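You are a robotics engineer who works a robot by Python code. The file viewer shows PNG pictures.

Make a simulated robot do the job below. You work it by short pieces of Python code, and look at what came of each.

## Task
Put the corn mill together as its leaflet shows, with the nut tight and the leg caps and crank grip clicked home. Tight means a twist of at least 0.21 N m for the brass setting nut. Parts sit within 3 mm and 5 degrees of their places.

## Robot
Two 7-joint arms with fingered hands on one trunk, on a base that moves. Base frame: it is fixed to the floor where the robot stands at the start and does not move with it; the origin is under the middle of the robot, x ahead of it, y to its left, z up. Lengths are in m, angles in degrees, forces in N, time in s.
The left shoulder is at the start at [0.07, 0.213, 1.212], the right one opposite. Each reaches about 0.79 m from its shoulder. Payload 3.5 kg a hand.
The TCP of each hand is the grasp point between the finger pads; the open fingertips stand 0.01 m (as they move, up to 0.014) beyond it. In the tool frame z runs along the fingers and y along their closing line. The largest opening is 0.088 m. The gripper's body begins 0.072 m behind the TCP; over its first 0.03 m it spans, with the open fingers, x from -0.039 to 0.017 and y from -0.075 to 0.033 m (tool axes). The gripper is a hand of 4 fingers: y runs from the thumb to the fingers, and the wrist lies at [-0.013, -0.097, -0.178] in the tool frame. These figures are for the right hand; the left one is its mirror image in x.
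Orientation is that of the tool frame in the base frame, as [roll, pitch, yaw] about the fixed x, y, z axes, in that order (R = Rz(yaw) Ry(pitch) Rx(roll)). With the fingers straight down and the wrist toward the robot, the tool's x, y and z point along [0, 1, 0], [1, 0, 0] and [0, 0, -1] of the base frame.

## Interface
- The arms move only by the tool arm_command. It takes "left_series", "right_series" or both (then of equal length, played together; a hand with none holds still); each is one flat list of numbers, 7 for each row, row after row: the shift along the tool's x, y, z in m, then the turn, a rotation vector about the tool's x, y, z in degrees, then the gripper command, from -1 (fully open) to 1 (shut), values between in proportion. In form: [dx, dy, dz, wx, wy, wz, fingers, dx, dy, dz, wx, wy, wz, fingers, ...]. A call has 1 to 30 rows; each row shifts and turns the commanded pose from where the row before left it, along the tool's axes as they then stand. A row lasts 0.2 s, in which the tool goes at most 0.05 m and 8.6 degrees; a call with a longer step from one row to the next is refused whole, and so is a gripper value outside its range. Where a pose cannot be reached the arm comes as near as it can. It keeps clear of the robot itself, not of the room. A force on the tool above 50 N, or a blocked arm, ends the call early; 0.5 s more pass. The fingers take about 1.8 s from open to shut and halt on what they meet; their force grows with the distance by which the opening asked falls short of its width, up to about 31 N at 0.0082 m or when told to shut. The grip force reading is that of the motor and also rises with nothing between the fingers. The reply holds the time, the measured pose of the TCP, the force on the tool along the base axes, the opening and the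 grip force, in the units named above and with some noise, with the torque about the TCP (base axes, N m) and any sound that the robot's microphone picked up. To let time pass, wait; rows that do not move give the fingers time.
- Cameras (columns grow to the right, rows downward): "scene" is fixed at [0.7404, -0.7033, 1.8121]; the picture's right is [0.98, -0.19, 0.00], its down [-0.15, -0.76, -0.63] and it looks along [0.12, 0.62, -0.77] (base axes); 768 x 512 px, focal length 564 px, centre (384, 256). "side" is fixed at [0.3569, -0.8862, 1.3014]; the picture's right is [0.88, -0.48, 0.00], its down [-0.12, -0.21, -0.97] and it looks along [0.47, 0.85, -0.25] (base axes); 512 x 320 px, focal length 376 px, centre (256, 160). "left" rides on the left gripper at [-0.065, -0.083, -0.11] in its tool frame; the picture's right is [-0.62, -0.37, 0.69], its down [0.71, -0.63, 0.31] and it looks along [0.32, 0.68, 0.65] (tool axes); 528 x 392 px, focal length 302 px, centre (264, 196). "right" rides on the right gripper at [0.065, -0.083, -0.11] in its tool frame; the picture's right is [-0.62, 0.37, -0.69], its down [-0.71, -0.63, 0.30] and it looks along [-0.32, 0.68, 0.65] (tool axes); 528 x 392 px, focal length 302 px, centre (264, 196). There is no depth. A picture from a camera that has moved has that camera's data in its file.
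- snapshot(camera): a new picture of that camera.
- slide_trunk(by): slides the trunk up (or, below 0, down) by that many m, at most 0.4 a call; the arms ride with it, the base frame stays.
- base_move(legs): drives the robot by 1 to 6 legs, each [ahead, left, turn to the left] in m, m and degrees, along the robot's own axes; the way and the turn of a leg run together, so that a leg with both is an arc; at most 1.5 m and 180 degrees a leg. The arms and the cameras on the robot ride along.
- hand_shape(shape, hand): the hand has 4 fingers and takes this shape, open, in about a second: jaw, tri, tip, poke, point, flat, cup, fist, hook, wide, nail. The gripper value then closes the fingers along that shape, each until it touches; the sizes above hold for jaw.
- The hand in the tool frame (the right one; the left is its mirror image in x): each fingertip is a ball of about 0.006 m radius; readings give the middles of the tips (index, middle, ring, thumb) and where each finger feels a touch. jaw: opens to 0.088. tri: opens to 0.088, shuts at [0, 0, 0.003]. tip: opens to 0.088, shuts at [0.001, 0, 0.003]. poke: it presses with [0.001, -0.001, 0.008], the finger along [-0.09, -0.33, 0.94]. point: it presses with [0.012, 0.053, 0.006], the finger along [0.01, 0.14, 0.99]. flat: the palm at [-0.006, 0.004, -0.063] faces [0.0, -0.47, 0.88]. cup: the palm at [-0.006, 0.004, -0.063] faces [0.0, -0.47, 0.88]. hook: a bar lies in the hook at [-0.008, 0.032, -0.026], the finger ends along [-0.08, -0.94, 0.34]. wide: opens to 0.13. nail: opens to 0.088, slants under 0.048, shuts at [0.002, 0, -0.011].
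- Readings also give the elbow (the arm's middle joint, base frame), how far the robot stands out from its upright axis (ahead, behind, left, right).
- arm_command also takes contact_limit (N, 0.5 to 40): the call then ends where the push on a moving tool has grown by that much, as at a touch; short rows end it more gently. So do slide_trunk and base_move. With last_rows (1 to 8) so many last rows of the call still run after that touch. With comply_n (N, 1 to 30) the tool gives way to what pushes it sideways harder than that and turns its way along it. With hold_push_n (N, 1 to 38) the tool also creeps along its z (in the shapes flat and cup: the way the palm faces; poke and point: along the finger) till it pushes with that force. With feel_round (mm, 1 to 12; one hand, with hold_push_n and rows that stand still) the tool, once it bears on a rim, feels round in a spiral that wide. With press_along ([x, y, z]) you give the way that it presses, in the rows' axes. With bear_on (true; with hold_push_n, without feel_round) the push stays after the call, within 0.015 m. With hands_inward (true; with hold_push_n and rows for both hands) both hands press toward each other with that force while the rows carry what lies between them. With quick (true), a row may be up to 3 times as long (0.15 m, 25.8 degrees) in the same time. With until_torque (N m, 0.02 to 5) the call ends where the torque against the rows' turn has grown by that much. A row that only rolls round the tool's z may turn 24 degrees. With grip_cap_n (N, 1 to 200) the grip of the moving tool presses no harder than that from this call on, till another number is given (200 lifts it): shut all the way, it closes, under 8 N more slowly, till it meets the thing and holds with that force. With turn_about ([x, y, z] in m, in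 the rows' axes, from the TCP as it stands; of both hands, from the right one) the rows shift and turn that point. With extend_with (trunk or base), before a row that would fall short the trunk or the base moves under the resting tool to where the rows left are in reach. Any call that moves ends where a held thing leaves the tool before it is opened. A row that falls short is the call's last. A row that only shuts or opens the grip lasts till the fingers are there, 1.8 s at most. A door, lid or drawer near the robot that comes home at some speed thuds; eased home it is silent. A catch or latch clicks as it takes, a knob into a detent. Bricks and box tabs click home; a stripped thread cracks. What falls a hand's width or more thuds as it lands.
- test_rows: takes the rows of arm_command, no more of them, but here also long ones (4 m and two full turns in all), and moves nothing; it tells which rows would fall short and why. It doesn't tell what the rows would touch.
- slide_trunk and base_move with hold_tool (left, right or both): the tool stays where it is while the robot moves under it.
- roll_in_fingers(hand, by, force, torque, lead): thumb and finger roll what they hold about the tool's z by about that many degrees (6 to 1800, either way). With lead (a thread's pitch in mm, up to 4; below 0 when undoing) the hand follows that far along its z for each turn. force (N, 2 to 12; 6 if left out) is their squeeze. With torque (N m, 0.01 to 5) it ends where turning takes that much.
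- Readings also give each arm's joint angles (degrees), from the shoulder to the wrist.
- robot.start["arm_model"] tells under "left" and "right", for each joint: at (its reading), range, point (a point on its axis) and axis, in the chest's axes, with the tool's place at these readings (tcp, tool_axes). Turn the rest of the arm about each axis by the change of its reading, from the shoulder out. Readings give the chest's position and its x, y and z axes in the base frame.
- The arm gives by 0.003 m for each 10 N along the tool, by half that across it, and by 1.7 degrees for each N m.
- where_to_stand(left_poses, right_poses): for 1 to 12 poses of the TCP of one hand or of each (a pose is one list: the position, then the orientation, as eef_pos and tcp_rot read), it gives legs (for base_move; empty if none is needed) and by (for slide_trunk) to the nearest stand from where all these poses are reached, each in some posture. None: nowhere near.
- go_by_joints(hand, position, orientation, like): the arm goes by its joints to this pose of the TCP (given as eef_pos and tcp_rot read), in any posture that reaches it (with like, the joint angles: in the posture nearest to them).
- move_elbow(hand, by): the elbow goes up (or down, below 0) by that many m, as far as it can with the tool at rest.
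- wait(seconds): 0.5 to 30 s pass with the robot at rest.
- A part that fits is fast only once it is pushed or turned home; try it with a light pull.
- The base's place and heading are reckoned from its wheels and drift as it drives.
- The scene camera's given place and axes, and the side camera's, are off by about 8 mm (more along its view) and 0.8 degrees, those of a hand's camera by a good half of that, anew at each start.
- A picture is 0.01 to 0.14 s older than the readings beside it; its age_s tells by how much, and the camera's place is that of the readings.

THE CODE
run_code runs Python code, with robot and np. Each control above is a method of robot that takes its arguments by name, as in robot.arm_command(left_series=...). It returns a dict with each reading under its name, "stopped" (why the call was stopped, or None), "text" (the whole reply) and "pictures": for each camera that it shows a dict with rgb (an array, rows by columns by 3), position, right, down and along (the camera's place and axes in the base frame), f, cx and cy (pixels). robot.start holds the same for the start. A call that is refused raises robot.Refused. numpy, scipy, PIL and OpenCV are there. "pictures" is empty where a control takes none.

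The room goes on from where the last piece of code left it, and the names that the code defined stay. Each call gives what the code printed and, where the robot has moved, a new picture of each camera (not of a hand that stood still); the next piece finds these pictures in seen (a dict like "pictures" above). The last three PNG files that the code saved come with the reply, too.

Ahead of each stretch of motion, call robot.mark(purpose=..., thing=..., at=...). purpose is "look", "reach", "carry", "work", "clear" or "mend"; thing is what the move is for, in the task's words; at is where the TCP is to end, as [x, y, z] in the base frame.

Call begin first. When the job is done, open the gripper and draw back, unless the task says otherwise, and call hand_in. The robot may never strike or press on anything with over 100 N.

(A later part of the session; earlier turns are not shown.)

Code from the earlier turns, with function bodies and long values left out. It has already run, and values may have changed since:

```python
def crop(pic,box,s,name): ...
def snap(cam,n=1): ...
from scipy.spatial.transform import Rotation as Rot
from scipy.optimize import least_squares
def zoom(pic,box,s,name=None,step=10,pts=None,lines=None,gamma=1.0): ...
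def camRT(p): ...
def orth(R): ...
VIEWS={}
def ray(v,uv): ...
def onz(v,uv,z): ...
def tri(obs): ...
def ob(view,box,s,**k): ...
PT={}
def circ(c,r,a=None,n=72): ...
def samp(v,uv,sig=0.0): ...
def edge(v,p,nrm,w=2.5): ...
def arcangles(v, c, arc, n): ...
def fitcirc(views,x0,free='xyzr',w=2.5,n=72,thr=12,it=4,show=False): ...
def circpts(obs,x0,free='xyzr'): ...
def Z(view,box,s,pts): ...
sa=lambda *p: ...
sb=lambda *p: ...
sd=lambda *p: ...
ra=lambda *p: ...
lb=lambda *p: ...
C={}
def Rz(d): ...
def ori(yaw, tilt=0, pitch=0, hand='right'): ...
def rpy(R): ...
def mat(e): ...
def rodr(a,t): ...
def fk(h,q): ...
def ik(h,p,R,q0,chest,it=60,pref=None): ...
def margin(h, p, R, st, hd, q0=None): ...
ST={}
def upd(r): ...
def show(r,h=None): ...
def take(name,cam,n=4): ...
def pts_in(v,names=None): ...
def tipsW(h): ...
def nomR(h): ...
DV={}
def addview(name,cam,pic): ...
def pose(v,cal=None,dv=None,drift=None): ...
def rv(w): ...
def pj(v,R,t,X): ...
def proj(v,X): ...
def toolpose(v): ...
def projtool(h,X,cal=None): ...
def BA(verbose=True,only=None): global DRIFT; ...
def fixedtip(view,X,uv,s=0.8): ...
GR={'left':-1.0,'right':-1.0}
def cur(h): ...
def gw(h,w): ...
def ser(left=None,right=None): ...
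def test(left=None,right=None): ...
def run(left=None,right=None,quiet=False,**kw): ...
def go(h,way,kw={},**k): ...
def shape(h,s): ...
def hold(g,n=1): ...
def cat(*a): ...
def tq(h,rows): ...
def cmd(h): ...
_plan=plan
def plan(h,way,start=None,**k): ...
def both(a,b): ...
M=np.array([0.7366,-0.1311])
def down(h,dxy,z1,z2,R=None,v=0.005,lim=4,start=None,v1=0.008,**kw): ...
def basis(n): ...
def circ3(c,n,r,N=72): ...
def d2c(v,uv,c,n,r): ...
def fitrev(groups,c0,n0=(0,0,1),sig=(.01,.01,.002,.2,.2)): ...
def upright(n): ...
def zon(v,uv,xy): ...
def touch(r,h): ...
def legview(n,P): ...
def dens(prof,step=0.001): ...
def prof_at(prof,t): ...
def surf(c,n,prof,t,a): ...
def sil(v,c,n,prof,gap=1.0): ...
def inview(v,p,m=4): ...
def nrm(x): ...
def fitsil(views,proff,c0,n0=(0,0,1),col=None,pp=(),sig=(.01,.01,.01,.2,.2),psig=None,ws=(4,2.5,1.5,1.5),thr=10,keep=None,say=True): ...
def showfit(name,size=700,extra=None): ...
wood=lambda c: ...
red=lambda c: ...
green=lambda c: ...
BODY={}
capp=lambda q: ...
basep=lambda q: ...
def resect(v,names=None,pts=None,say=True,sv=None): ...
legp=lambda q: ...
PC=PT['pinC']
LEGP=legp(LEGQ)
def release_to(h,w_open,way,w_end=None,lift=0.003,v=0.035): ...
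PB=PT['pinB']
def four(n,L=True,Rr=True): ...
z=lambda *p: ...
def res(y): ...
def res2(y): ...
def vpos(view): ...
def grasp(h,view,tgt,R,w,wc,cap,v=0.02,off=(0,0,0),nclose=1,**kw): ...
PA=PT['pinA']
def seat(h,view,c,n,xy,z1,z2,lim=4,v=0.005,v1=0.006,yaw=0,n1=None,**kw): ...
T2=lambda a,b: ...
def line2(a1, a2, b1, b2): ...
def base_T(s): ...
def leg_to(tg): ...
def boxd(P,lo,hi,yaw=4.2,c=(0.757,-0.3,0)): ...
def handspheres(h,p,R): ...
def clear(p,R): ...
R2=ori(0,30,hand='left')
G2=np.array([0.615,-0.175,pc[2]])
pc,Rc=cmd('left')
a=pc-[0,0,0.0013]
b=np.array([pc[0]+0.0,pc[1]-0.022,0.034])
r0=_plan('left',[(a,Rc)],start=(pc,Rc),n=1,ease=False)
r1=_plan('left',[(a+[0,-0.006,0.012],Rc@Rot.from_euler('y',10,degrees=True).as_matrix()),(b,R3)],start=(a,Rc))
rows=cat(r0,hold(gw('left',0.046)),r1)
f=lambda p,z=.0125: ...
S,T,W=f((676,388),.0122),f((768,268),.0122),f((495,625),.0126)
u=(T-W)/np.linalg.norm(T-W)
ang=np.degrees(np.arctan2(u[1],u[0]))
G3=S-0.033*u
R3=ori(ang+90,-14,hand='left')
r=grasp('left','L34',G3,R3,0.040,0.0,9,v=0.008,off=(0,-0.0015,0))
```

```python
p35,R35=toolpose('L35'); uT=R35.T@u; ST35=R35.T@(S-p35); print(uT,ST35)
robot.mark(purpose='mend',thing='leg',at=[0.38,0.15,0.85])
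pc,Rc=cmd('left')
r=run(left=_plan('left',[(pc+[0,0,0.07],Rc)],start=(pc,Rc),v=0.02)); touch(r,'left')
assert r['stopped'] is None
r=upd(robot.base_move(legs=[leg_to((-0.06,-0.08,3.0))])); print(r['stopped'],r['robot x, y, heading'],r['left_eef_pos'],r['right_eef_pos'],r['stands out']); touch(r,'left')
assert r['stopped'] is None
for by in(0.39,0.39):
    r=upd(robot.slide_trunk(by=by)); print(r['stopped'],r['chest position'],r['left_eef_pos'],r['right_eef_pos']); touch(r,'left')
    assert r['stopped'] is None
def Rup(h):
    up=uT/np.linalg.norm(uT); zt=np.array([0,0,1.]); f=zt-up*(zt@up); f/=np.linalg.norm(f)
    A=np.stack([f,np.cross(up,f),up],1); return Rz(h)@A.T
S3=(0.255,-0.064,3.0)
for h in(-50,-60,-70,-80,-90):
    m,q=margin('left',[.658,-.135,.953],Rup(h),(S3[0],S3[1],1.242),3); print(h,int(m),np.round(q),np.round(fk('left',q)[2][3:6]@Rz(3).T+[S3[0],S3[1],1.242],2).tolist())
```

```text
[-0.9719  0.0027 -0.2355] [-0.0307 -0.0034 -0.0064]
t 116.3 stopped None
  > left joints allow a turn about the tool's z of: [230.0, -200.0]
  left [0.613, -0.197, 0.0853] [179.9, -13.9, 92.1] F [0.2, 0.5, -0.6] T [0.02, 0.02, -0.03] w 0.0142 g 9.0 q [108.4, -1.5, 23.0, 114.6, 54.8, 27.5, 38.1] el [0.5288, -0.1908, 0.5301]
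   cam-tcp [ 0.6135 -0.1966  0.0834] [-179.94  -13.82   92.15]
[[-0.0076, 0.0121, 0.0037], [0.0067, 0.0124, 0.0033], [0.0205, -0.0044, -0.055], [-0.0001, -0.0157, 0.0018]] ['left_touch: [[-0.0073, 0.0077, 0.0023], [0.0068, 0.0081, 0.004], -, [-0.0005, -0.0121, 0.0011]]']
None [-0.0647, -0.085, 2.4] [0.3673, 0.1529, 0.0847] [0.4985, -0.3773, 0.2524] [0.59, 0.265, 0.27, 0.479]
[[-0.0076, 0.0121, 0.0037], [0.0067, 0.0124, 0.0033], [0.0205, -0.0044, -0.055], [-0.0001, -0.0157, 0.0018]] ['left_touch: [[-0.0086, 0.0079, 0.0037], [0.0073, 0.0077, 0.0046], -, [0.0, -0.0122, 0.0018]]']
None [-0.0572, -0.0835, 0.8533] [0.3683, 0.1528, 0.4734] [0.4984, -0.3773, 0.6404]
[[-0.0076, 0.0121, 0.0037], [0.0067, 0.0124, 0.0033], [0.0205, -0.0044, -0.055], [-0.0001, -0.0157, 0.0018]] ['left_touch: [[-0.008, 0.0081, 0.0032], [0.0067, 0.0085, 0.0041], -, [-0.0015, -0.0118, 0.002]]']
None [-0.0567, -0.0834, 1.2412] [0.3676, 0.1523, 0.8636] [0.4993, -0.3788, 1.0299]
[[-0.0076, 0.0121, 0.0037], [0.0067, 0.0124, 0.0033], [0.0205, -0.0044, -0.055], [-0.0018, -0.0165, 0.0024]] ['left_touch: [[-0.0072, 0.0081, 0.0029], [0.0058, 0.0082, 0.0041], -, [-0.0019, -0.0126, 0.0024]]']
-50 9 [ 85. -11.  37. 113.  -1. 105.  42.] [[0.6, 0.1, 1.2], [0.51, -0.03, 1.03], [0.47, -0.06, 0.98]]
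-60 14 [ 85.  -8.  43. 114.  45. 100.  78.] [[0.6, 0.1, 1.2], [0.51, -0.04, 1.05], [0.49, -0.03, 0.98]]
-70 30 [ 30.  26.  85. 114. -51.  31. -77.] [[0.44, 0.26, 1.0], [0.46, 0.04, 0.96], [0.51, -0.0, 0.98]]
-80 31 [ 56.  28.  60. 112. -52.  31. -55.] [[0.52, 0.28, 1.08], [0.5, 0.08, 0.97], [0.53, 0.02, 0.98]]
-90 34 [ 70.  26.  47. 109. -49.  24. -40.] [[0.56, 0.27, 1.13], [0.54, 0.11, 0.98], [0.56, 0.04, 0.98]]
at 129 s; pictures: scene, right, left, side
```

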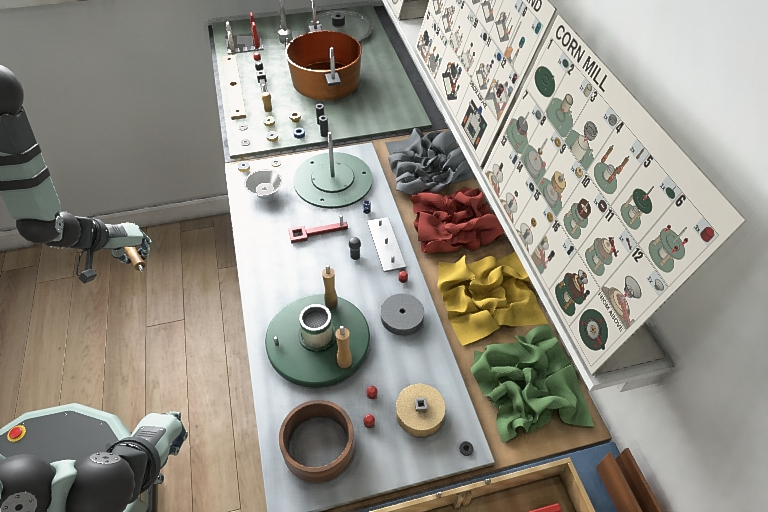

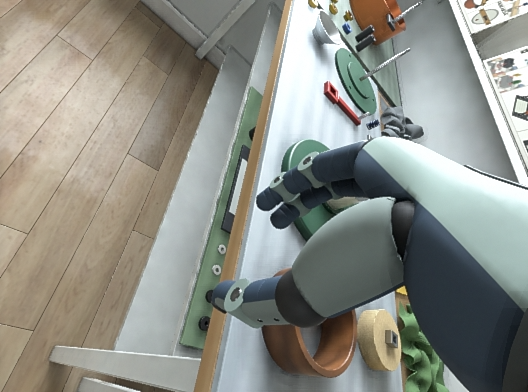

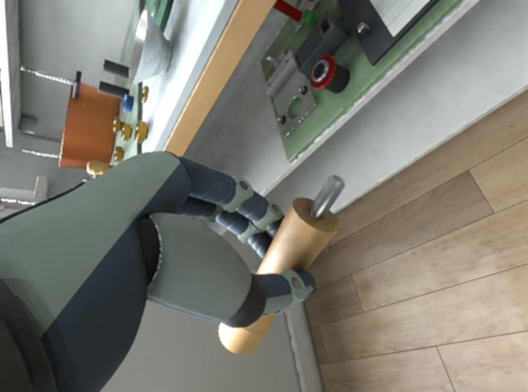

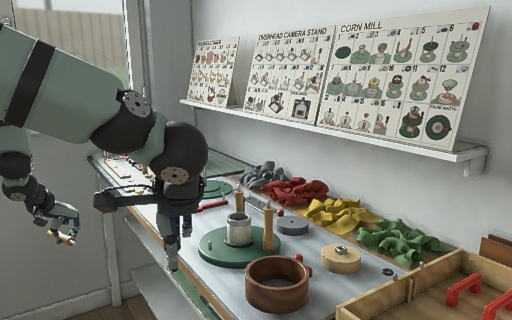

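```python
Pt=np.array([0.650,-0.128,1.035]); Rt=Rup(-78)
Ra,ta=base_T(ST['robot x, y, heading']); Rb,tb=base_T(S3)
Pn=Ra@Rb.T@(Pt-tb)+ta; Rn=Ra@Rb.T@Rt
rows=plan('left',[(Pn,Rn)],wv=6); test(left=rows); print(len(rows))
robot.mark(purpose='mend',thing='leg',at=Pt.tolist())
r=run(left=rows); touch(r,'left')
assert r['stopped'] is None
take('L36','left')
print(r['stands out'])
```

```text
TEST every row is in reach
left fingertips at the last pose, as now bent (base frame): [[0.342, -0.157, 1.042], [0.342, -0.152, 1.027], [0.314, -0.097, 1.027], [0.313, -0.16, 1.035]]
18
t 133.0 stopped None
  > left joints allow a turn about the tool's z of: [200.0, -10.0]
  left [0.331, -0.1539, 1.036] [179.6, 76.0, 101.0] F [-0.1, -0.8, -0.5] T [0.0, 0.01, 0.0] w 0.0136 g 9.0 q [74.5, 21.7, 45.5, 129.2, -71.4, 47.8, -61.2] el [0.2611, 0.2343, 1.1489]
   cam-tcp [ 0.3317 -0.1529  1.0348] [179.67  76.09 100.87]
[[-0.0076, 0.0121, 0.0037], [0.0076, 0.0107, 0.0032], [0.0205, -0.0044, -0.055], [-0.0018, -0.0165, 0.0024]] ['left_touch: [[-0.008, 0.0078, 0.002], [0.0069, 0.0089, 0.0027], -, [-0.001, -0.0135, 0.002]]']
[0.591, 0.265, 0.373, 0.48]
at 133 s; pictures: scene, left, side
```

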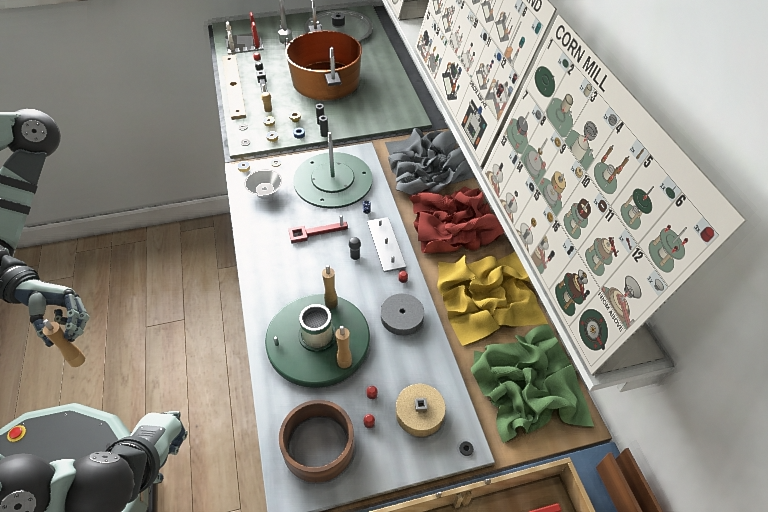

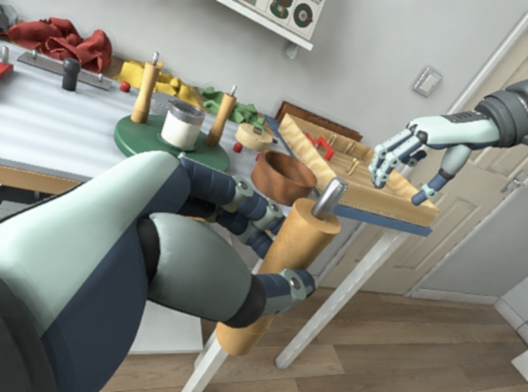

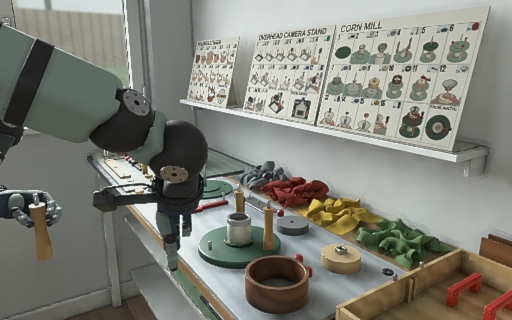

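```python
r=upd(robot.base_move(legs=[leg_to(S3)])); show(r); print(r['robot x, y, heading']); touch(r,'left')
four('37')
zoom(VIEWS['R37'],(0,0,400,392),3.5,'a.png',step=20,pts=pts_in('R37',['cap1','cap2','cap3','bed','run','bw','pinB']))
zoom(VIEWS['L37'],(0,0,528,392),3,'b.png',step=20,pts=pts_in('L37',['cap1','cap2','cap3','bed','run','bw','pinB']))
```

```text
t 136.0 stopped None
  left [0.6562, -0.1264, 1.0351] [179.5, 76.0, 101.4] F [0.0, -0.1, 0.5] T [-0.02, 0.01, -0.02] w 0.0135 g 9.2 q [74.8, 21.7, 45.4, 129.1, -71.0, 47.9, -60.7] el [0.5827, 0.2611, 1.1479]
  right [0.8257, -0.3495, 1.0309] [179.8, 0.1, 164.9] F [-0.1, 0.2, 0.3] T [-0.02, 0.0, 0.02] w 0.0447 g 0.0 q [126.3, 42.8, 17.6, 76.3, 3.0, -52.2, -99.0] el [0.5469, -0.4519, 1.3497]
[0.2633, -0.0607, 3.1]
[[-0.0076, 0.0121, 0.0037], [0.0063, 0.0123, 0.0039], [0.0205, -0.0044, -0.055], [0.0012, -0.0157, 0.0027]] ['left_touch: [[-0.0084, 0.0077, 0.0032], [0.0068, 0.0072, 0.0028], -, [-0.0003, -0.014, 0.0017]]']
at 136 s; pictures: scene, right, left, side, a.png, b.png
```

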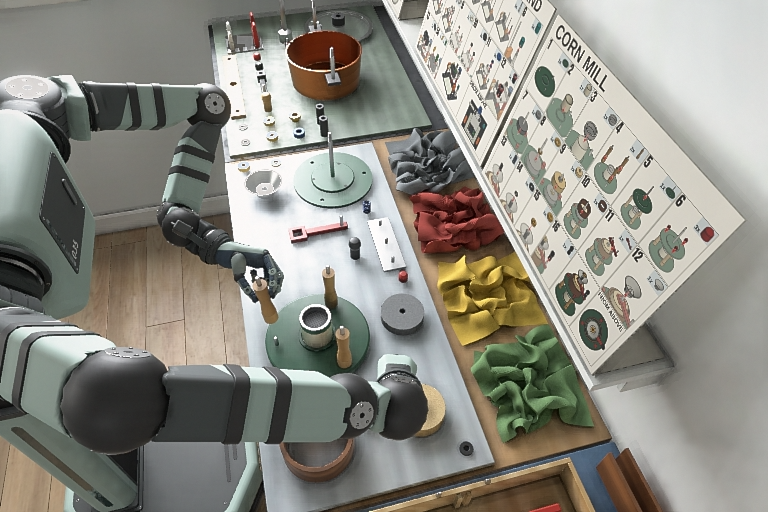

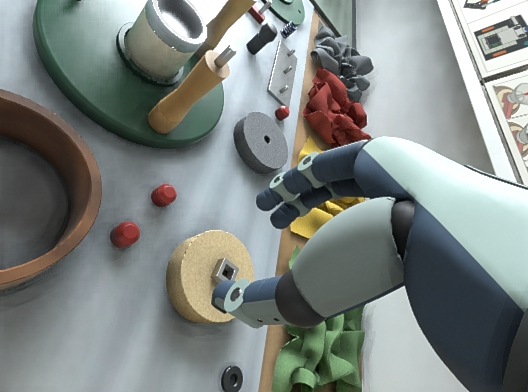

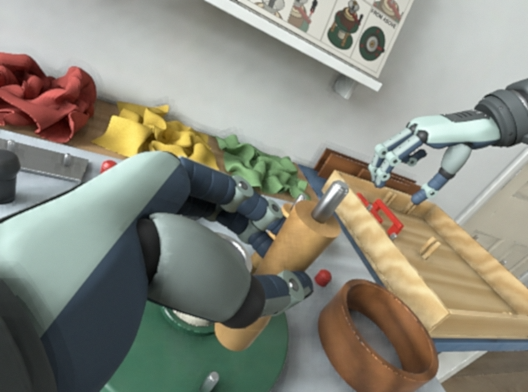

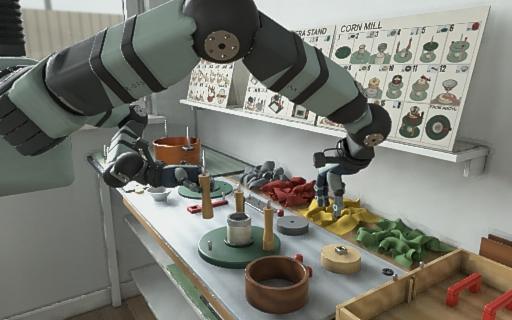

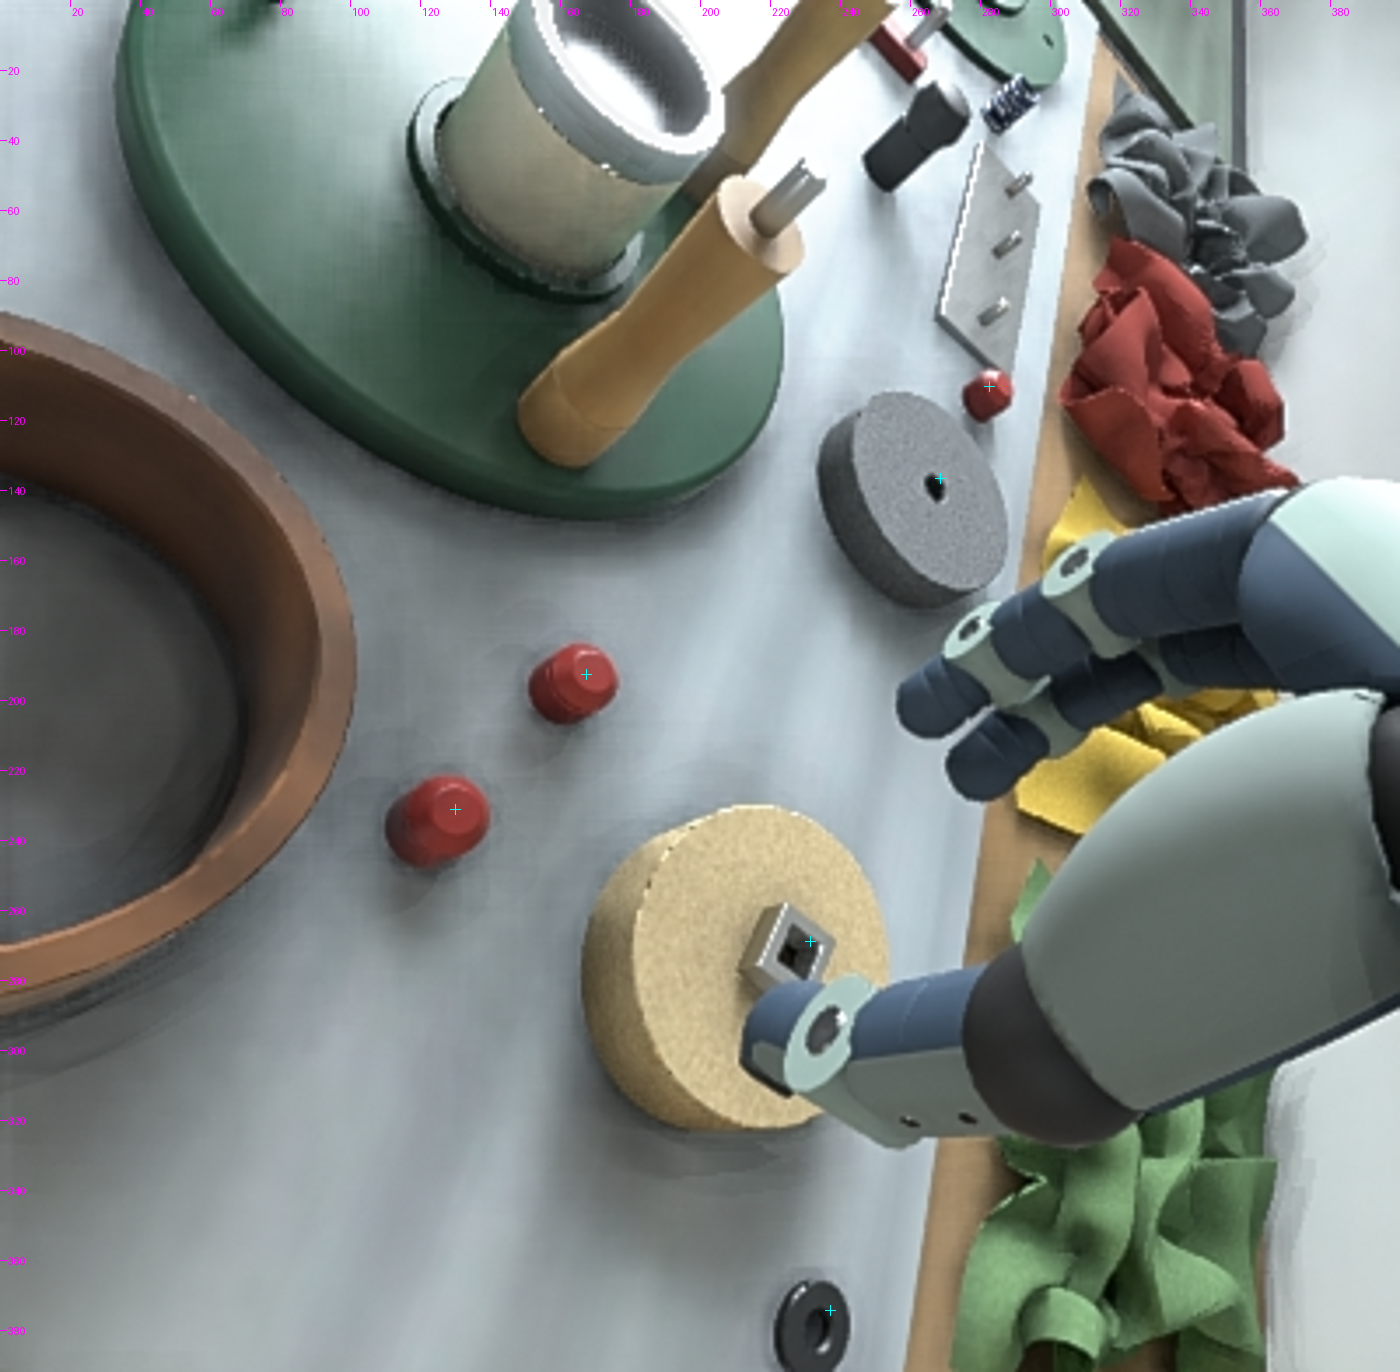

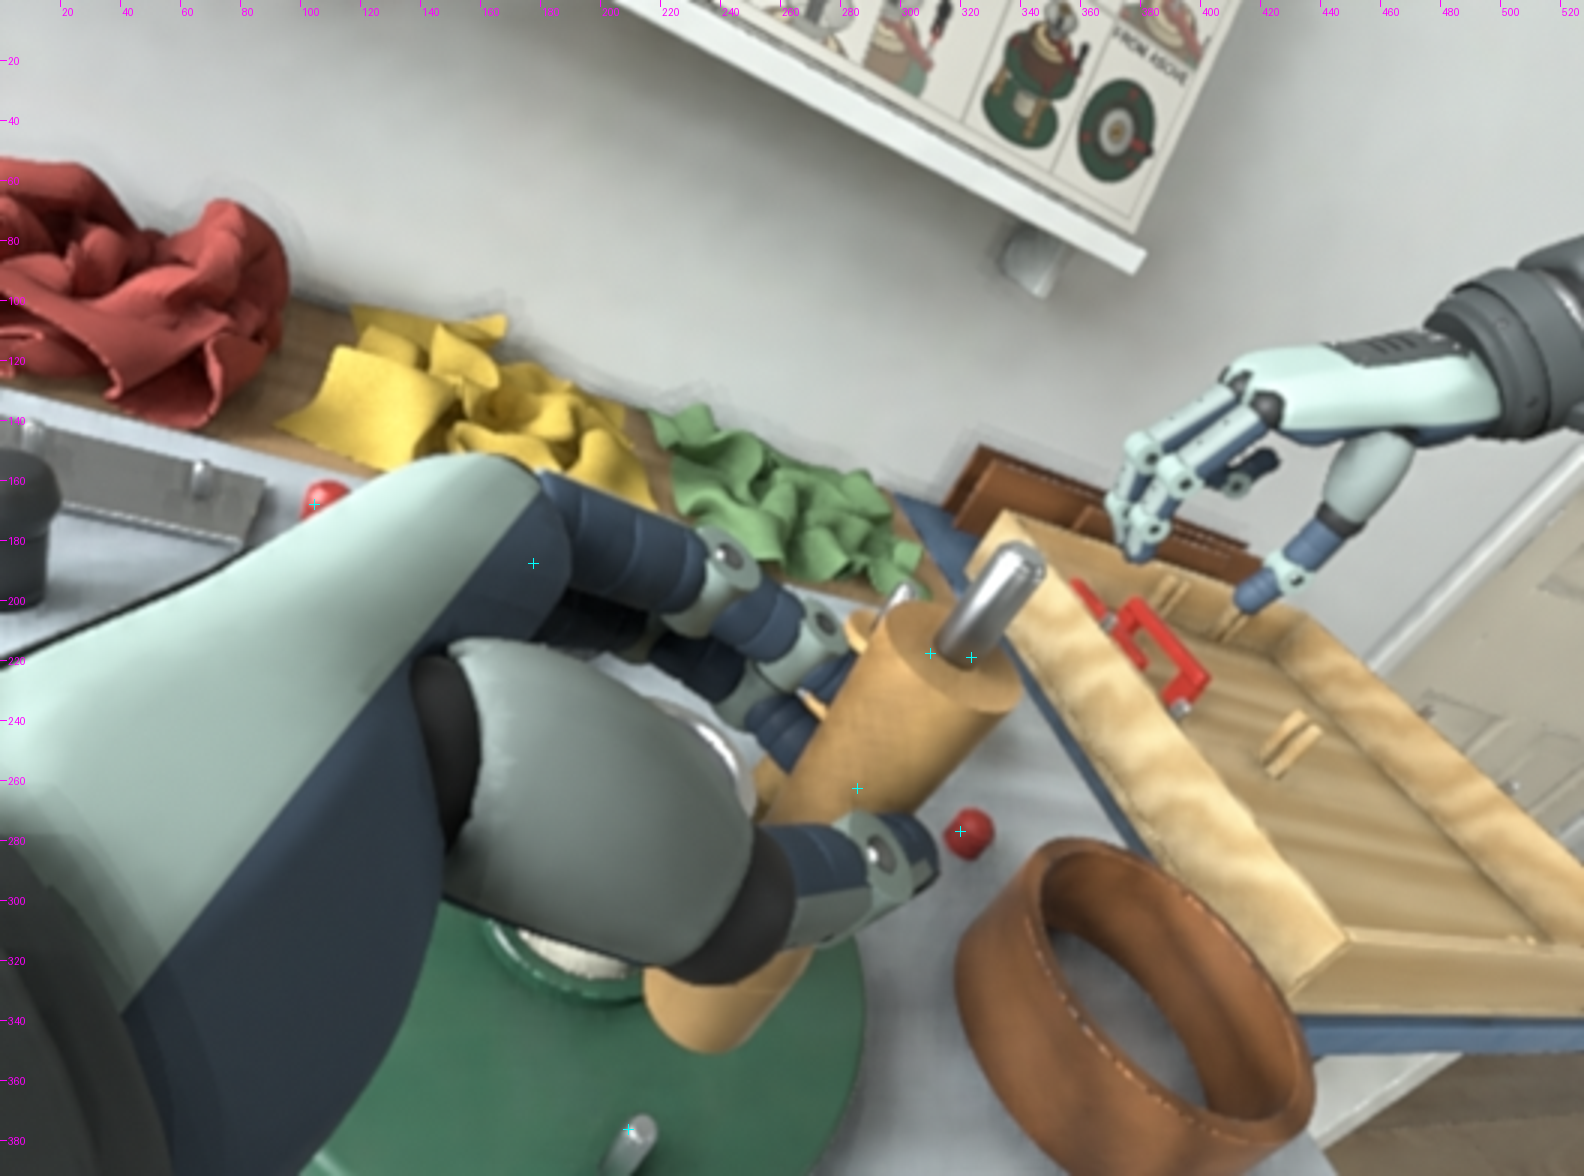

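```python
O=[('R37',k,np.array(p)/3.5) for k,p in dict(cap1=(988,395),cap2=(573,683),cap3=(438,821),bed=(934,486),run=(797,950),bw=(817,1327)).items()]+[('L37',k,np.array(p)/3) for k,p in dict(cap3=(968,833),pinB=(641,1128)).items()]
c0=np.array([*M,0])
Tf=lambda x,P:(np.asarray(P)-c0)@Rz(x[2]).T+c0+np.array([x[0],x[1],0])
s=least_squares(lambda x:np.concatenate([proj(v,Tf(x,PT[k]))-uv for v,k,uv in O]),np.zeros(3),x_scale=[.001,.001,.1]); print(s.x,np.round(s.fun,1))
xT=s.x; QT=Rz(xT[2])
NEWV={'L37','R37'}
def shiftmap(x,new):
    global M,PA,PB,PC
    Q=Rz(x[2])
    for k in PT: PT[k]=Tf(x,PT[k])
    for k,(c,n,pf,col) in list(BODY.items()): BODY[k]=(Tf(x,c),Q@n,pf,col)
    for k in C: C[k]=np.r_[Tf(x,C[k][:3]),C[k][3]]
    for k,v in VIEWS.items():
        if k in new: continue
        R,t=camRT(v); v['position']=Tf(x,t); v['right'],v['down'],v['along']=(Q@R).T; v.pop('RT',None)
    M=Tf(x,[*M,0])[:2]; PA,PB,PC=PT['pinA'],PT['pinB'],PT['pinC']
shiftmap(xT,NEWV)
FIXED={c:{k:VIEWS[n][k] for k in('position','right','down','along')} for c,n in(('scene','sc37'),('side','sd37'))}
def take(name,cam,n=4):
    p=snap(cam,n)
    if cam in FIXED: p.update(FIXED[cam])
    p=addview(name,cam,p); DV.pop(name,None)
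    if cam in('left','right'):
        p['tips']=np.array(ST[cam+'_fingertips']); p['tcp']=np.array(ST[cam+'_eef_pos']); p['R']=mat(ST[cam+'_tcp_rot'])
    return p
resect('R37'); resect('L37',pts=[(PB,(641/3,1128/3))])
p,R=toolpose('L37'); S=p+R@ST35
c,n,_=fitsil(['L37','sd37','sc37'],LEGP,S-[0,0,.0984],(0,0.0,1),col=wood,sig=(.01,.01,.003,.2,.2),ws=(7,5,4,2.5,1.5,1.5))
showfit('a.png',600,extra=np.vstack([circ3(c+n*.0984,n,.0122,36),circ3(c+n*.117,n,.004,16)]+[circ([*PB[:2],z],.004,n=16) for z in(.8857,.907)])); print(PB,M)
```

```text
[-0.0006 -0.0033 -0.5184] [ 0.2 -0.2  0.6 -0.1  0.5 -0.6  0.9 -0.   0.9  1.2  0.3  0.8  0.4  1.1 -0.6  1.4]
R37 dv [0.1 0.  0.7] [0.05 0.05 0.02] {'cap2': (63, 0.16), 'cap3': (59, 0.11), 'cap1': (35, 0.15), 'base': (101, 0.15)}
L37 dv [-1.1  0.6  0.4] [ 0.03 -0.03 -0.06] {'cap3': (47, 0.25), 'cap1': (23, 0.21), 'base': (35, 0.25)}
c [ 0.6577 -0.1296  0.9655] lean [-2.63  0.51] pp [] +- [0.15 0.16 0.22 0.19 0.18]
    {'L37': (162, 0.21), 'sd37': (77, 0.29), 'sc37': (71, 0.32)}
[ 0.6577 -0.1374  0.9075] [ 0.736  -0.1344]
at 136 s; pictures: a.png
```

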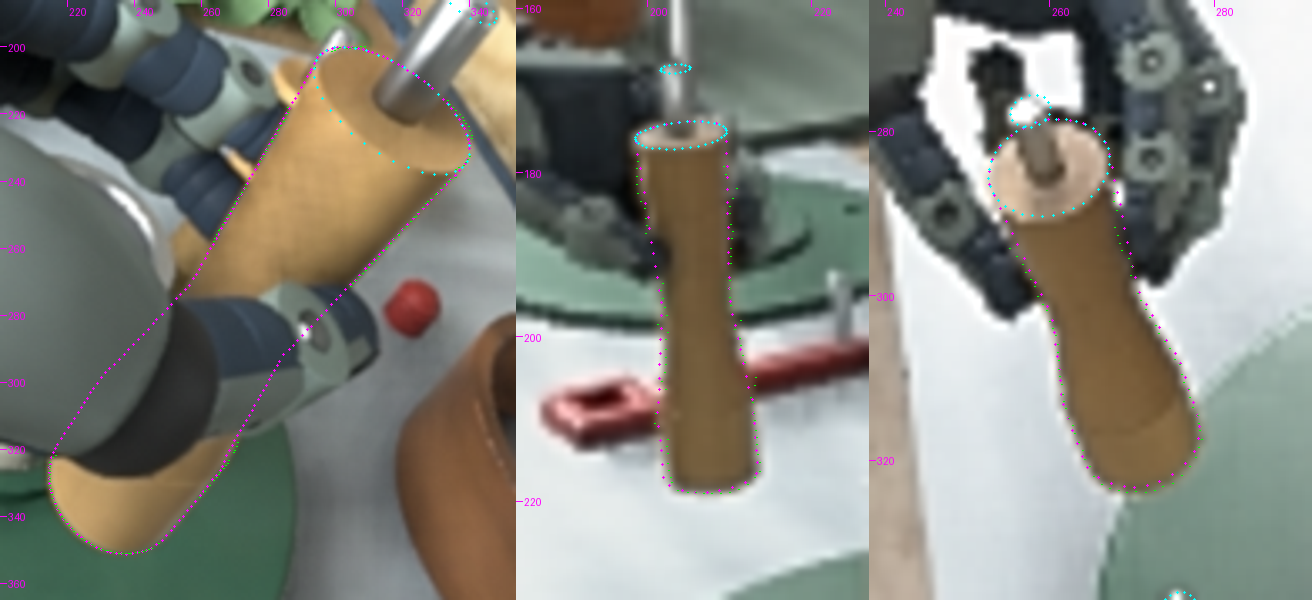

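```python
robot.mark(purpose='carry',thing='leg',at=[PB[0],PB[1],0.958])
r=seat('left','L37',c,n,PB,0.9150,0.9150,lim=None,n1=6); touch(r,'left')
four('38'); resect('R38')
zoom(VIEWS['L38'],(190,290,290,392),9,'b.png',lines=[proj('L38',circ([*PB[:2],z],.004,n=16)) for z in(.8857,.907)])
resect('L38')
c,n,_=fitsil(['L38','sd38','sc38','R38'],LEGP,[*PB[:2],.915],col=wood,sig=(.01,.01,.003,.2,.2),ws=(5,4,2.5,1.5,1.5))
showfit('a.png',550,extra=np.vstack([circ3(c+n*.0984,n,.0122,36),circ3(c+n*.117,n,.004,16)]+[circ([*PB[:2],z],.004,n=16) for z in(.8857,.907)])); print(PB,M)
```

```text
shift [ 0.0032 -0.0085 -0.0505]
t 138.1 stopped None
  > left joints allow a turn about the tool's z of: [200.0, -10.0]
  left [0.6568, -0.1354, 0.9863] [-172.0, 74.8, 109.7] F [0.9, 0.0, -0.1] T [0.04, 0.01, 0.01] w 0.0135 g 8.9 q [70.8, 19.1, 43.2, 120.8, -68.4, 45.6, -54.0] el [0.5787, 0.2492, 1.1274]
   cam-tcp [ 0.6576 -0.1335  0.9844] [-171.63   74.78  109.78]
sank to 0.9165475812667783
[[-0.0076, 0.0121, 0.0037], [0.0063, 0.0123, 0.0039], [0.0205, -0.0044, -0.055], [-0.0004, -0.0161, 0.0028]] ['left_touch: [[-0.0079, 0.0084, 0.0025], [0.007, 0.0075, 0.0025], -, [-0.0008, -0.0125, 0.0021]]']
R38 dv [-0.6 -1.   0.7] [ 0.02  0.09 -0.  ] {'cap2': (65, 0.13), 'cap3': (58, 0.21), 'cap1': (33, 0.14), 'base': (106, 0.13)}
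L38 dv [-0.6 -0.7  0.1] [-0.05  0.06 -0.02] {'cap3': (49, 0.21), 'cap1': (59, 0.26), 'base': (51, 0.16)}
c [ 0.6534 -0.137   0.9167] lean [1.53 0.18] pp [] +- [0.14 0.14 0.21 0.17 0.16]
    {'L38': (177, 0.15), 'sd38': (86, 0.4), 'sc38': (68, 0.26)}
[ 0.6577 -0.1374  0.9075] [ 0.736  -0.1344]
at 138 s; pictures: scene, left, side, b.png, a.png
```

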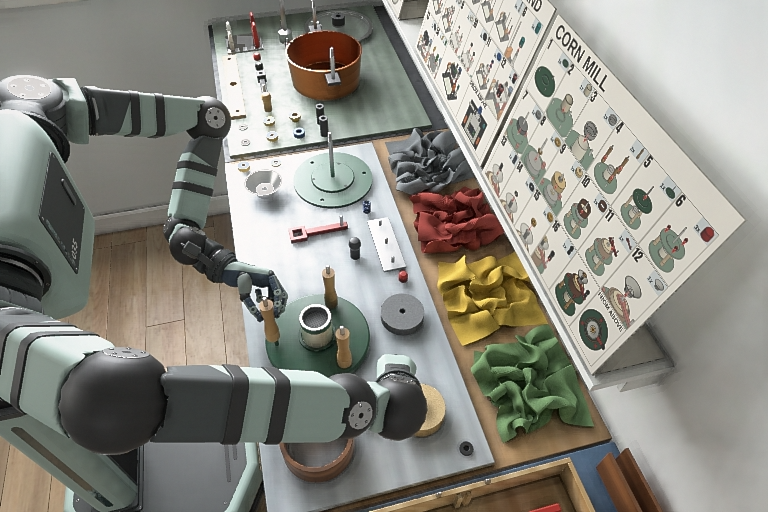

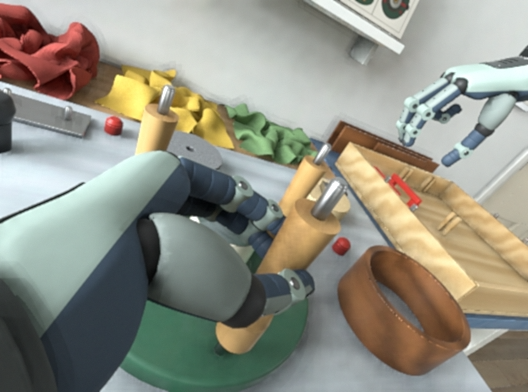

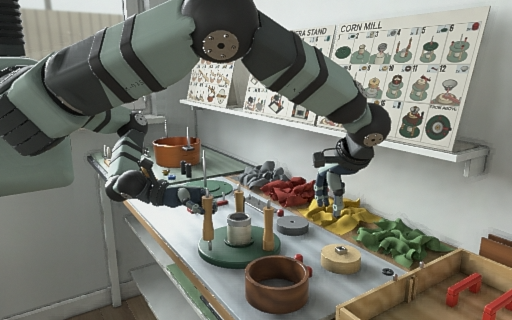

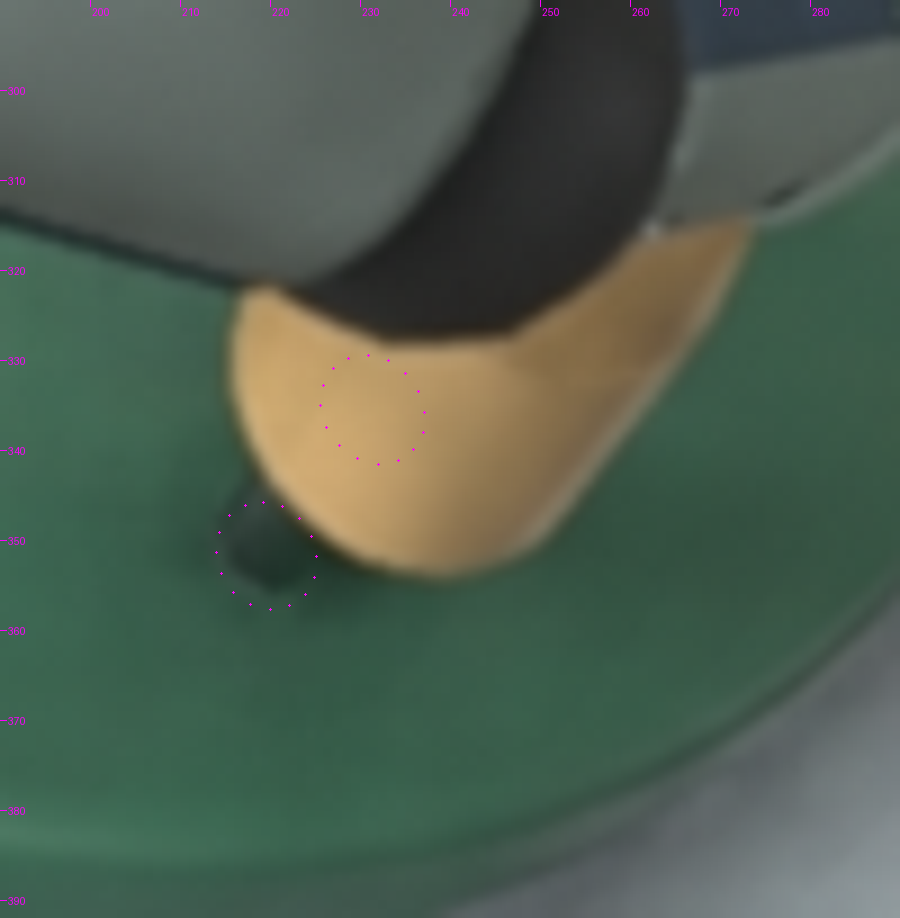

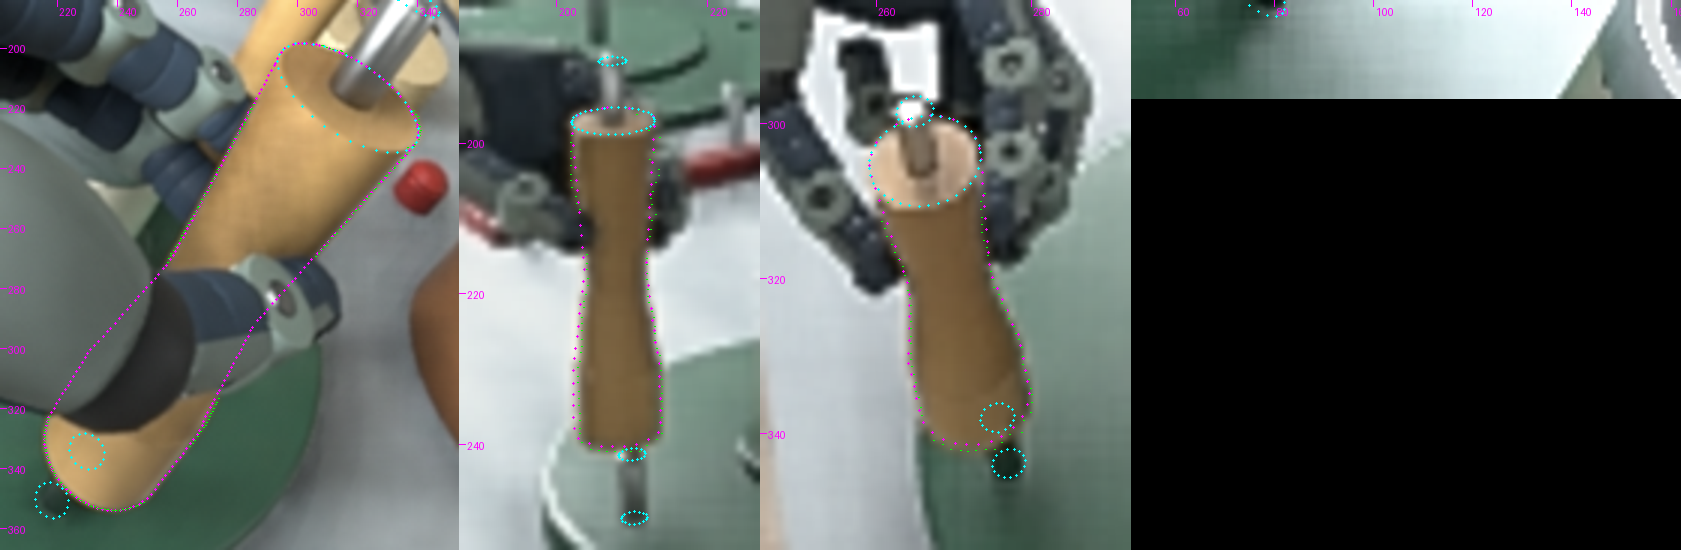

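```python
r=seat('left','L38',c,nrm(n[:2]*.5),PB,0.9132,0.9132,lim=None,n1=3)
four('39',Rr=False); resect('L39')
c,n,_=fitsil(['L39','sd39','sc39'],LEGP,[*PB[:2],.9132],col=wood,sig=(.01,.01,.003,.2,.2),ws=(4,2.5,1.5,1.5)); print(c[:2]-PB[:2])
if np.linalg.norm(c[:2]-PB[:2])<0.0025:
    r=seat('left','L39',c,np.array([0,0,1.]),PB,0.9115,0.885,lim=3,v=0.004,n1=2); touch(r,'left')
    four('40',Rr=False); resect('L40'); zf=c[2]+toolpose('L40')[0][2]-toolpose('L39')[0][2]
    c,n,_=fitsil(['L40','sd40','sc40'],LEGP,[*PB[:2],zf],col=wood,sig=(.01,.01,.003,.2,.2),ws=(4,2.5,1.5,1.5))
showfit('a.png',550,extra=np.vstack([circ3(c+n*.0984,n,.0122,36),circ3(c+n*.117,n,.004,16)]+[circ([*PB[:2],z],.004,n=16) for z in(.8857,.907)]))
```

```text
shift [ 0.0034 -0.0005 -0.0035]
t 138.8 stopped None
  > left joints allow a turn about the tool's z of: [200.0, -20.0]
  left [0.6595, -0.1355, 0.9819] [-172.7, 75.1, 108.8] F [0.8, 0.7, -0.9] T [-0.04, 0.02, -0.01] w 0.0135 g 9.1 q [70.7, 19.0, 43.0, 119.5, -68.0, 44.8, -53.0] el [0.5791, 0.2504, 1.1274]
   cam-tcp [ 0.6608 -0.1336  0.9812] [-172.65   75.04  108.81]
sank to 0.9134999982952778
L39 dv [-0.4 -0.5  0.1] [-0.01  0.02 -0.03] {'cap3': (50, 0.26), 'cap1': (60, 0.2), 'base': (56, 0.23)}
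c [ 0.6573 -0.137   0.9134] lean [1.19 0.32] pp [] +- [0.15 0.15 0.23 0.18 0.17]
    {'L39': (180, 0.2), 'sd39': (81, 0.38), 'sc39': (63, 0.4)}
[-0.0005  0.0004]
shift [ 0.0005 -0.0004 -0.0019]
t 141.3 stopped stopped in row 9 (left hand): the force on the tool changed by as much as was asked; the commanded pose now lies on the row's line, as far along as the tool got
  > left joints allow a turn about the tool's z of: [200.0, -20.0]
  > stopped in row 9 (left hand): the force on the tool changed by as much as was asked; the commanded pose now lies on the row's line, as far along as the tool got
  left [0.6606, -0.1348, 0.9569] [-172.8, 74.9, 108.8] F [-1.5, 0.2, 0.3] T [0.01, -0.02, 0.0] w 0.0137 g 8.9 q [67.8, 17.8, 41.8, 114.5, -68.0, 42.3, -51.0] el [0.5756, 0.2422, 1.1158]
   cam-tcp [ 0.6601 -0.1348  0.9561] [-172.4    75.16  109.11]
sank to 0.8883783961259409
[[-0.0076, 0.0121, 0.0037], [0.0063, 0.0123, 0.0039], [0.0205, -0.0044, -0.055], [-0.0009, -0.0151, 0.0026]] ['left_touch: [[-0.0086, 0.0079, 0.0034], [0.0066, 0.0081, 0.0029], -, [-0.0014, -0.0133, 0.0021]]']
L40 dv [ 1.  -0.2 -0.7] [ 0.08  0.05 -0.06] {'cap3': (52, 0.22), 'cap1': (62, 0.13), 'base': (109, 0.17)}
c [ 0.6567 -0.1378  0.8889] lean [2.04 0.4 ] pp [] +- [0.12 0.12 0.18 0.18 0.15]
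    {'L40': (207, 0.18), 'sd40': (75, 0.38), 'sc40': (60, 0.25)}
at 141 s; pictures: scene, left, side, a.png
```

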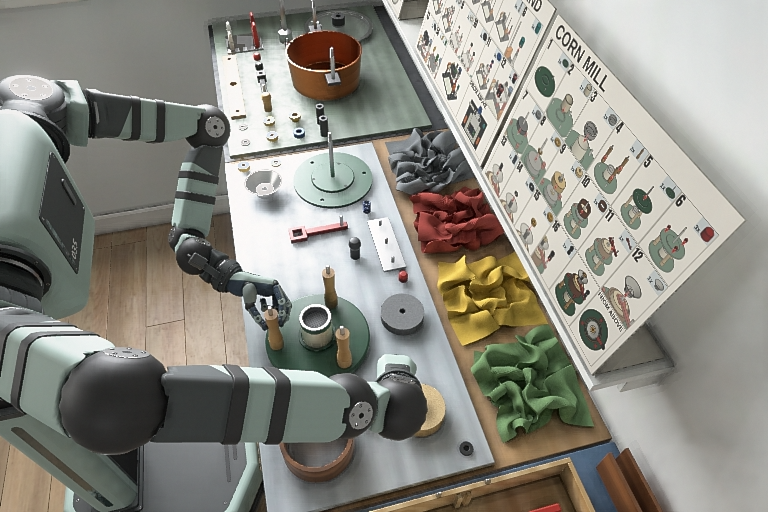

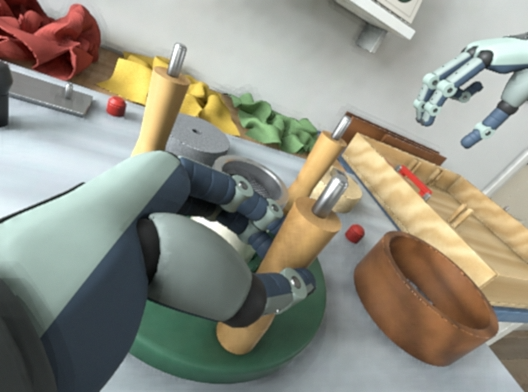

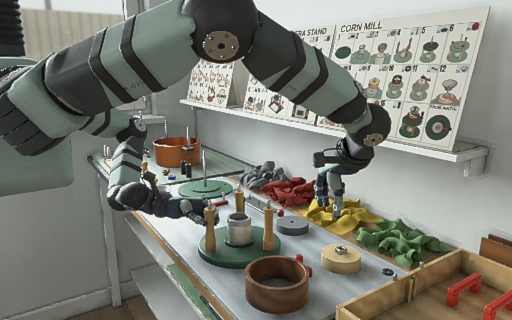

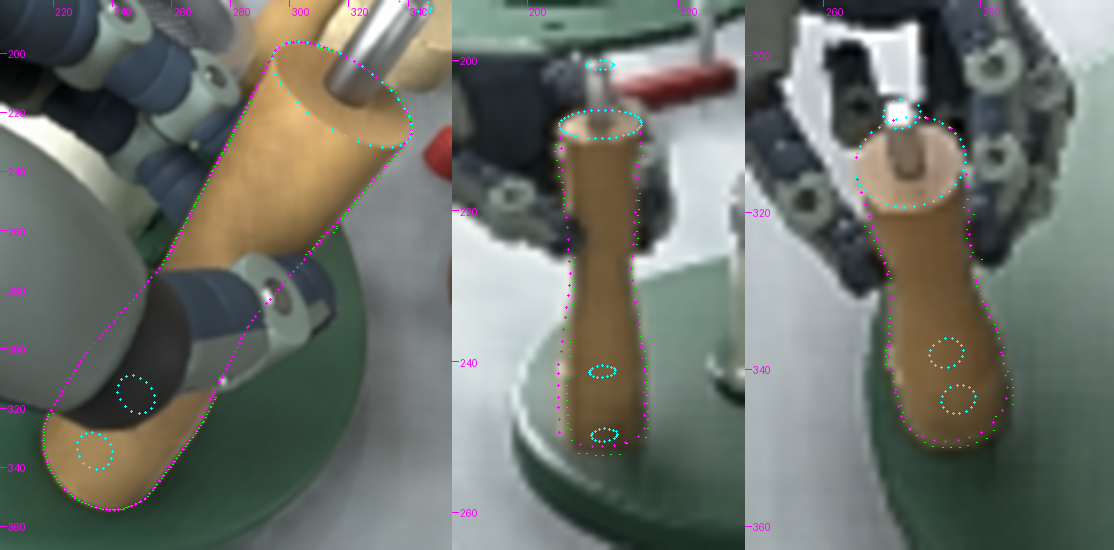

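```python
DC=np.mean([PT[k] for k in('h1','h2','h3')],0); ang=lambda P,c:np.degrees(np.arctan2(P[1]-c[1],P[0]-c[0]))
print(DC,PT['sp'],[round(ang(PT[k],DC),1) for k in('h1','h2','h3')],[round(ang(PT[k],M),1) for k in('pinA','pinB','pinC')],[np.linalg.norm(PT[k][:2]-DC[:2]).round(4) for k in('h1','h2','h3')],[np.linalg.norm(PT[k][:2]-M).round(4) for k in('pinA','pinB','pinC')])
st=ST['chest position']; hd=ST['robot x, y, heading'][2]
for y in(50,60,70):
    print(y,[int(margin('left',p,ori(yy,65,hand='left'),st,hd,ST['left_joint angles'])[0]) for p,yy in(([*DC[:2],.995],y),([*DC[:2],1.13],y),([*M,1.14],y-60.7),([*M,1.11],y-60.7))])
pc,Rc=cmd('left'); Rd=ori(58,65,hand='left')
rows=release_to('left',0.042,[('d',Rc@np.array([0,0,-0.045])+[0,0,.004]),([0.70,0.08,1.03],None),([DC[0]-0.004,DC[1]+0.002,1.04],Rd)],lift=0)
test(left=rows); print(len(rows))
```

```text
[0.8277 0.3067 0.879 ] [0.8276 0.3068 1.0146] [np.float64(123.4), np.float64(3.4), np.float64(-116.7)] [np.float64(63.2), np.float64(-177.8), np.float64(-57.6)] [np.float64(0.0782), np.float64(0.0784), np.float64(0.0783)] [np.float64(0.0788), np.float64(0.0784), np.float64(0.0769)]
50 [42, 31, 30, 31]
60 [38, 26, 24, 25]
70 [34, 24, 20, 21]
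TEST every row is in reach
left fingertips at the last pose, as now bent (base frame): [[0.836, 0.315, 1.046], [0.83, 0.319, 1.033], [0.772, 0.337, 1.044], [0.818, 0.294, 1.04]]
18
at 141 s; pictures: scene, side
```

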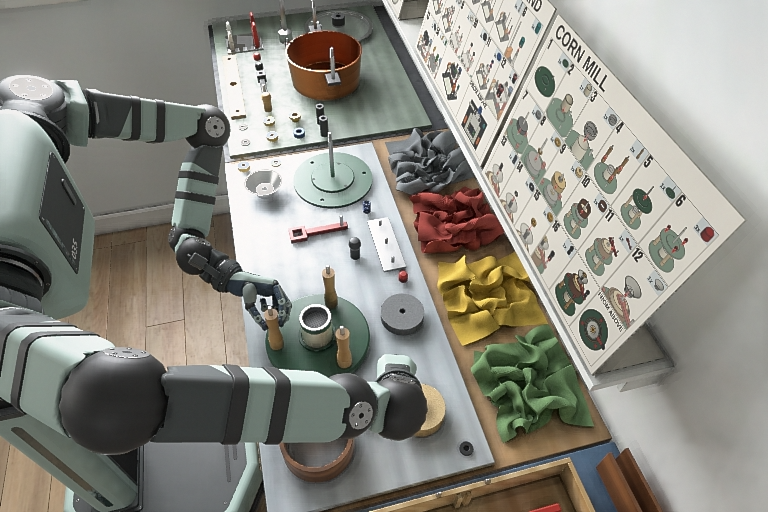

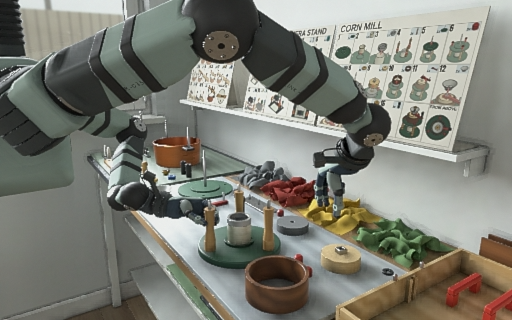

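```python
M=(np.mean([PA,PB,PC],0)[:2]+BODY['base'][0][:2])/2; print(M)
Rd=ori(52,65,hand='left')
rows=release_to('left',0.042,[('d',Rc@np.array([0,0,-0.045])+[0,0,.004]),([0.70,0.08,1.03],None),([DC[0]-0.002,DC[1]+0.002,1.038],Rd)],lift=0)
robot.mark(purpose='reach',thing='deck plate',at=[DC[0],DC[1],0.995])
r=run(left=rows)
four('41'); resect('R41')
LEGS={}
for k,P in(('A',PA),('B',PB),('C',PC)):
    c,n,_=fitsil(['sd41','sc41']+(['R41'] if k!='B' else []),LEGP,[*P[:2],.888],col=wood,sig=(.0005,.0005,.001,.01,.01),ws=(2.5,1.5,1.5)); LEGS[k]=c+n*.117
print(LEGS)
zoom(VIEWS['L41'],(100,120,420,392),4.5,'a.png',pts=pts_in('L41',['sp','h1','h2','h3','s1','s2','s3']))
```

```text
[ 0.7353 -0.1337]
t 147.2 stopped None
  > left joints allow a turn about the tool's z of: [100.0, -240.0]
  left [0.8257, 0.3081, 1.0378] [-179.7, 65.1, 142.2] F [-0.4, -0.1, -0.3] T [-0.01, 0.05, -0.03] w 0.0421 g 0.0 q [126.2, 61.5, 8.7, 109.8, -26.2, 32.4, -0.7] el [0.4408, 0.4218, 1.3033]
   cam-tcp [0.8277 0.3077 1.0371] [-179.33   65.01  142.41]
R41 dv [-0.5 -0.6  0.6] [0.03 0.08 0.01] {'cap2': (65, 0.13), 'cap3': (54, 0.18), 'cap1': (33, 0.17), 'base': (100, 0.13)}
c [ 0.7716 -0.0642  0.8876] lean [ 0.09 -0.15] pp [] +- [0.25 0.47 0.69 0.25 0.52]
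    {'sd41': (26, 0.76), 'sc41': (57, 0.13), 'R41': (64, 0.11)}
c [ 0.6576 -0.138   0.8867] lean [-0.21 -0.35] pp [] +- [0.28 0.4  0.62 0.29 0.42]
    {'sd41': (87, 0.19), 'sc41': (72, 0.25)}
c [ 0.7769 -0.1998  0.888 ] lean [-0.15 -0.08] pp [] +- [0.16 0.35 0.46 0.15 0.39]
    {'sd41': (89, 0.24), 'sc41': (78, 0.29), 'R41': (144, 0.22)}
{'A': array([ 0.7718, -0.0645,  1.0046]), 'B': array([ 0.6572, -0.1387,  1.0037]), 'C': array([ 0.7766, -0.2   ,  1.005 ])}
at 147 s; pictures: scene, left, side, a.png
```

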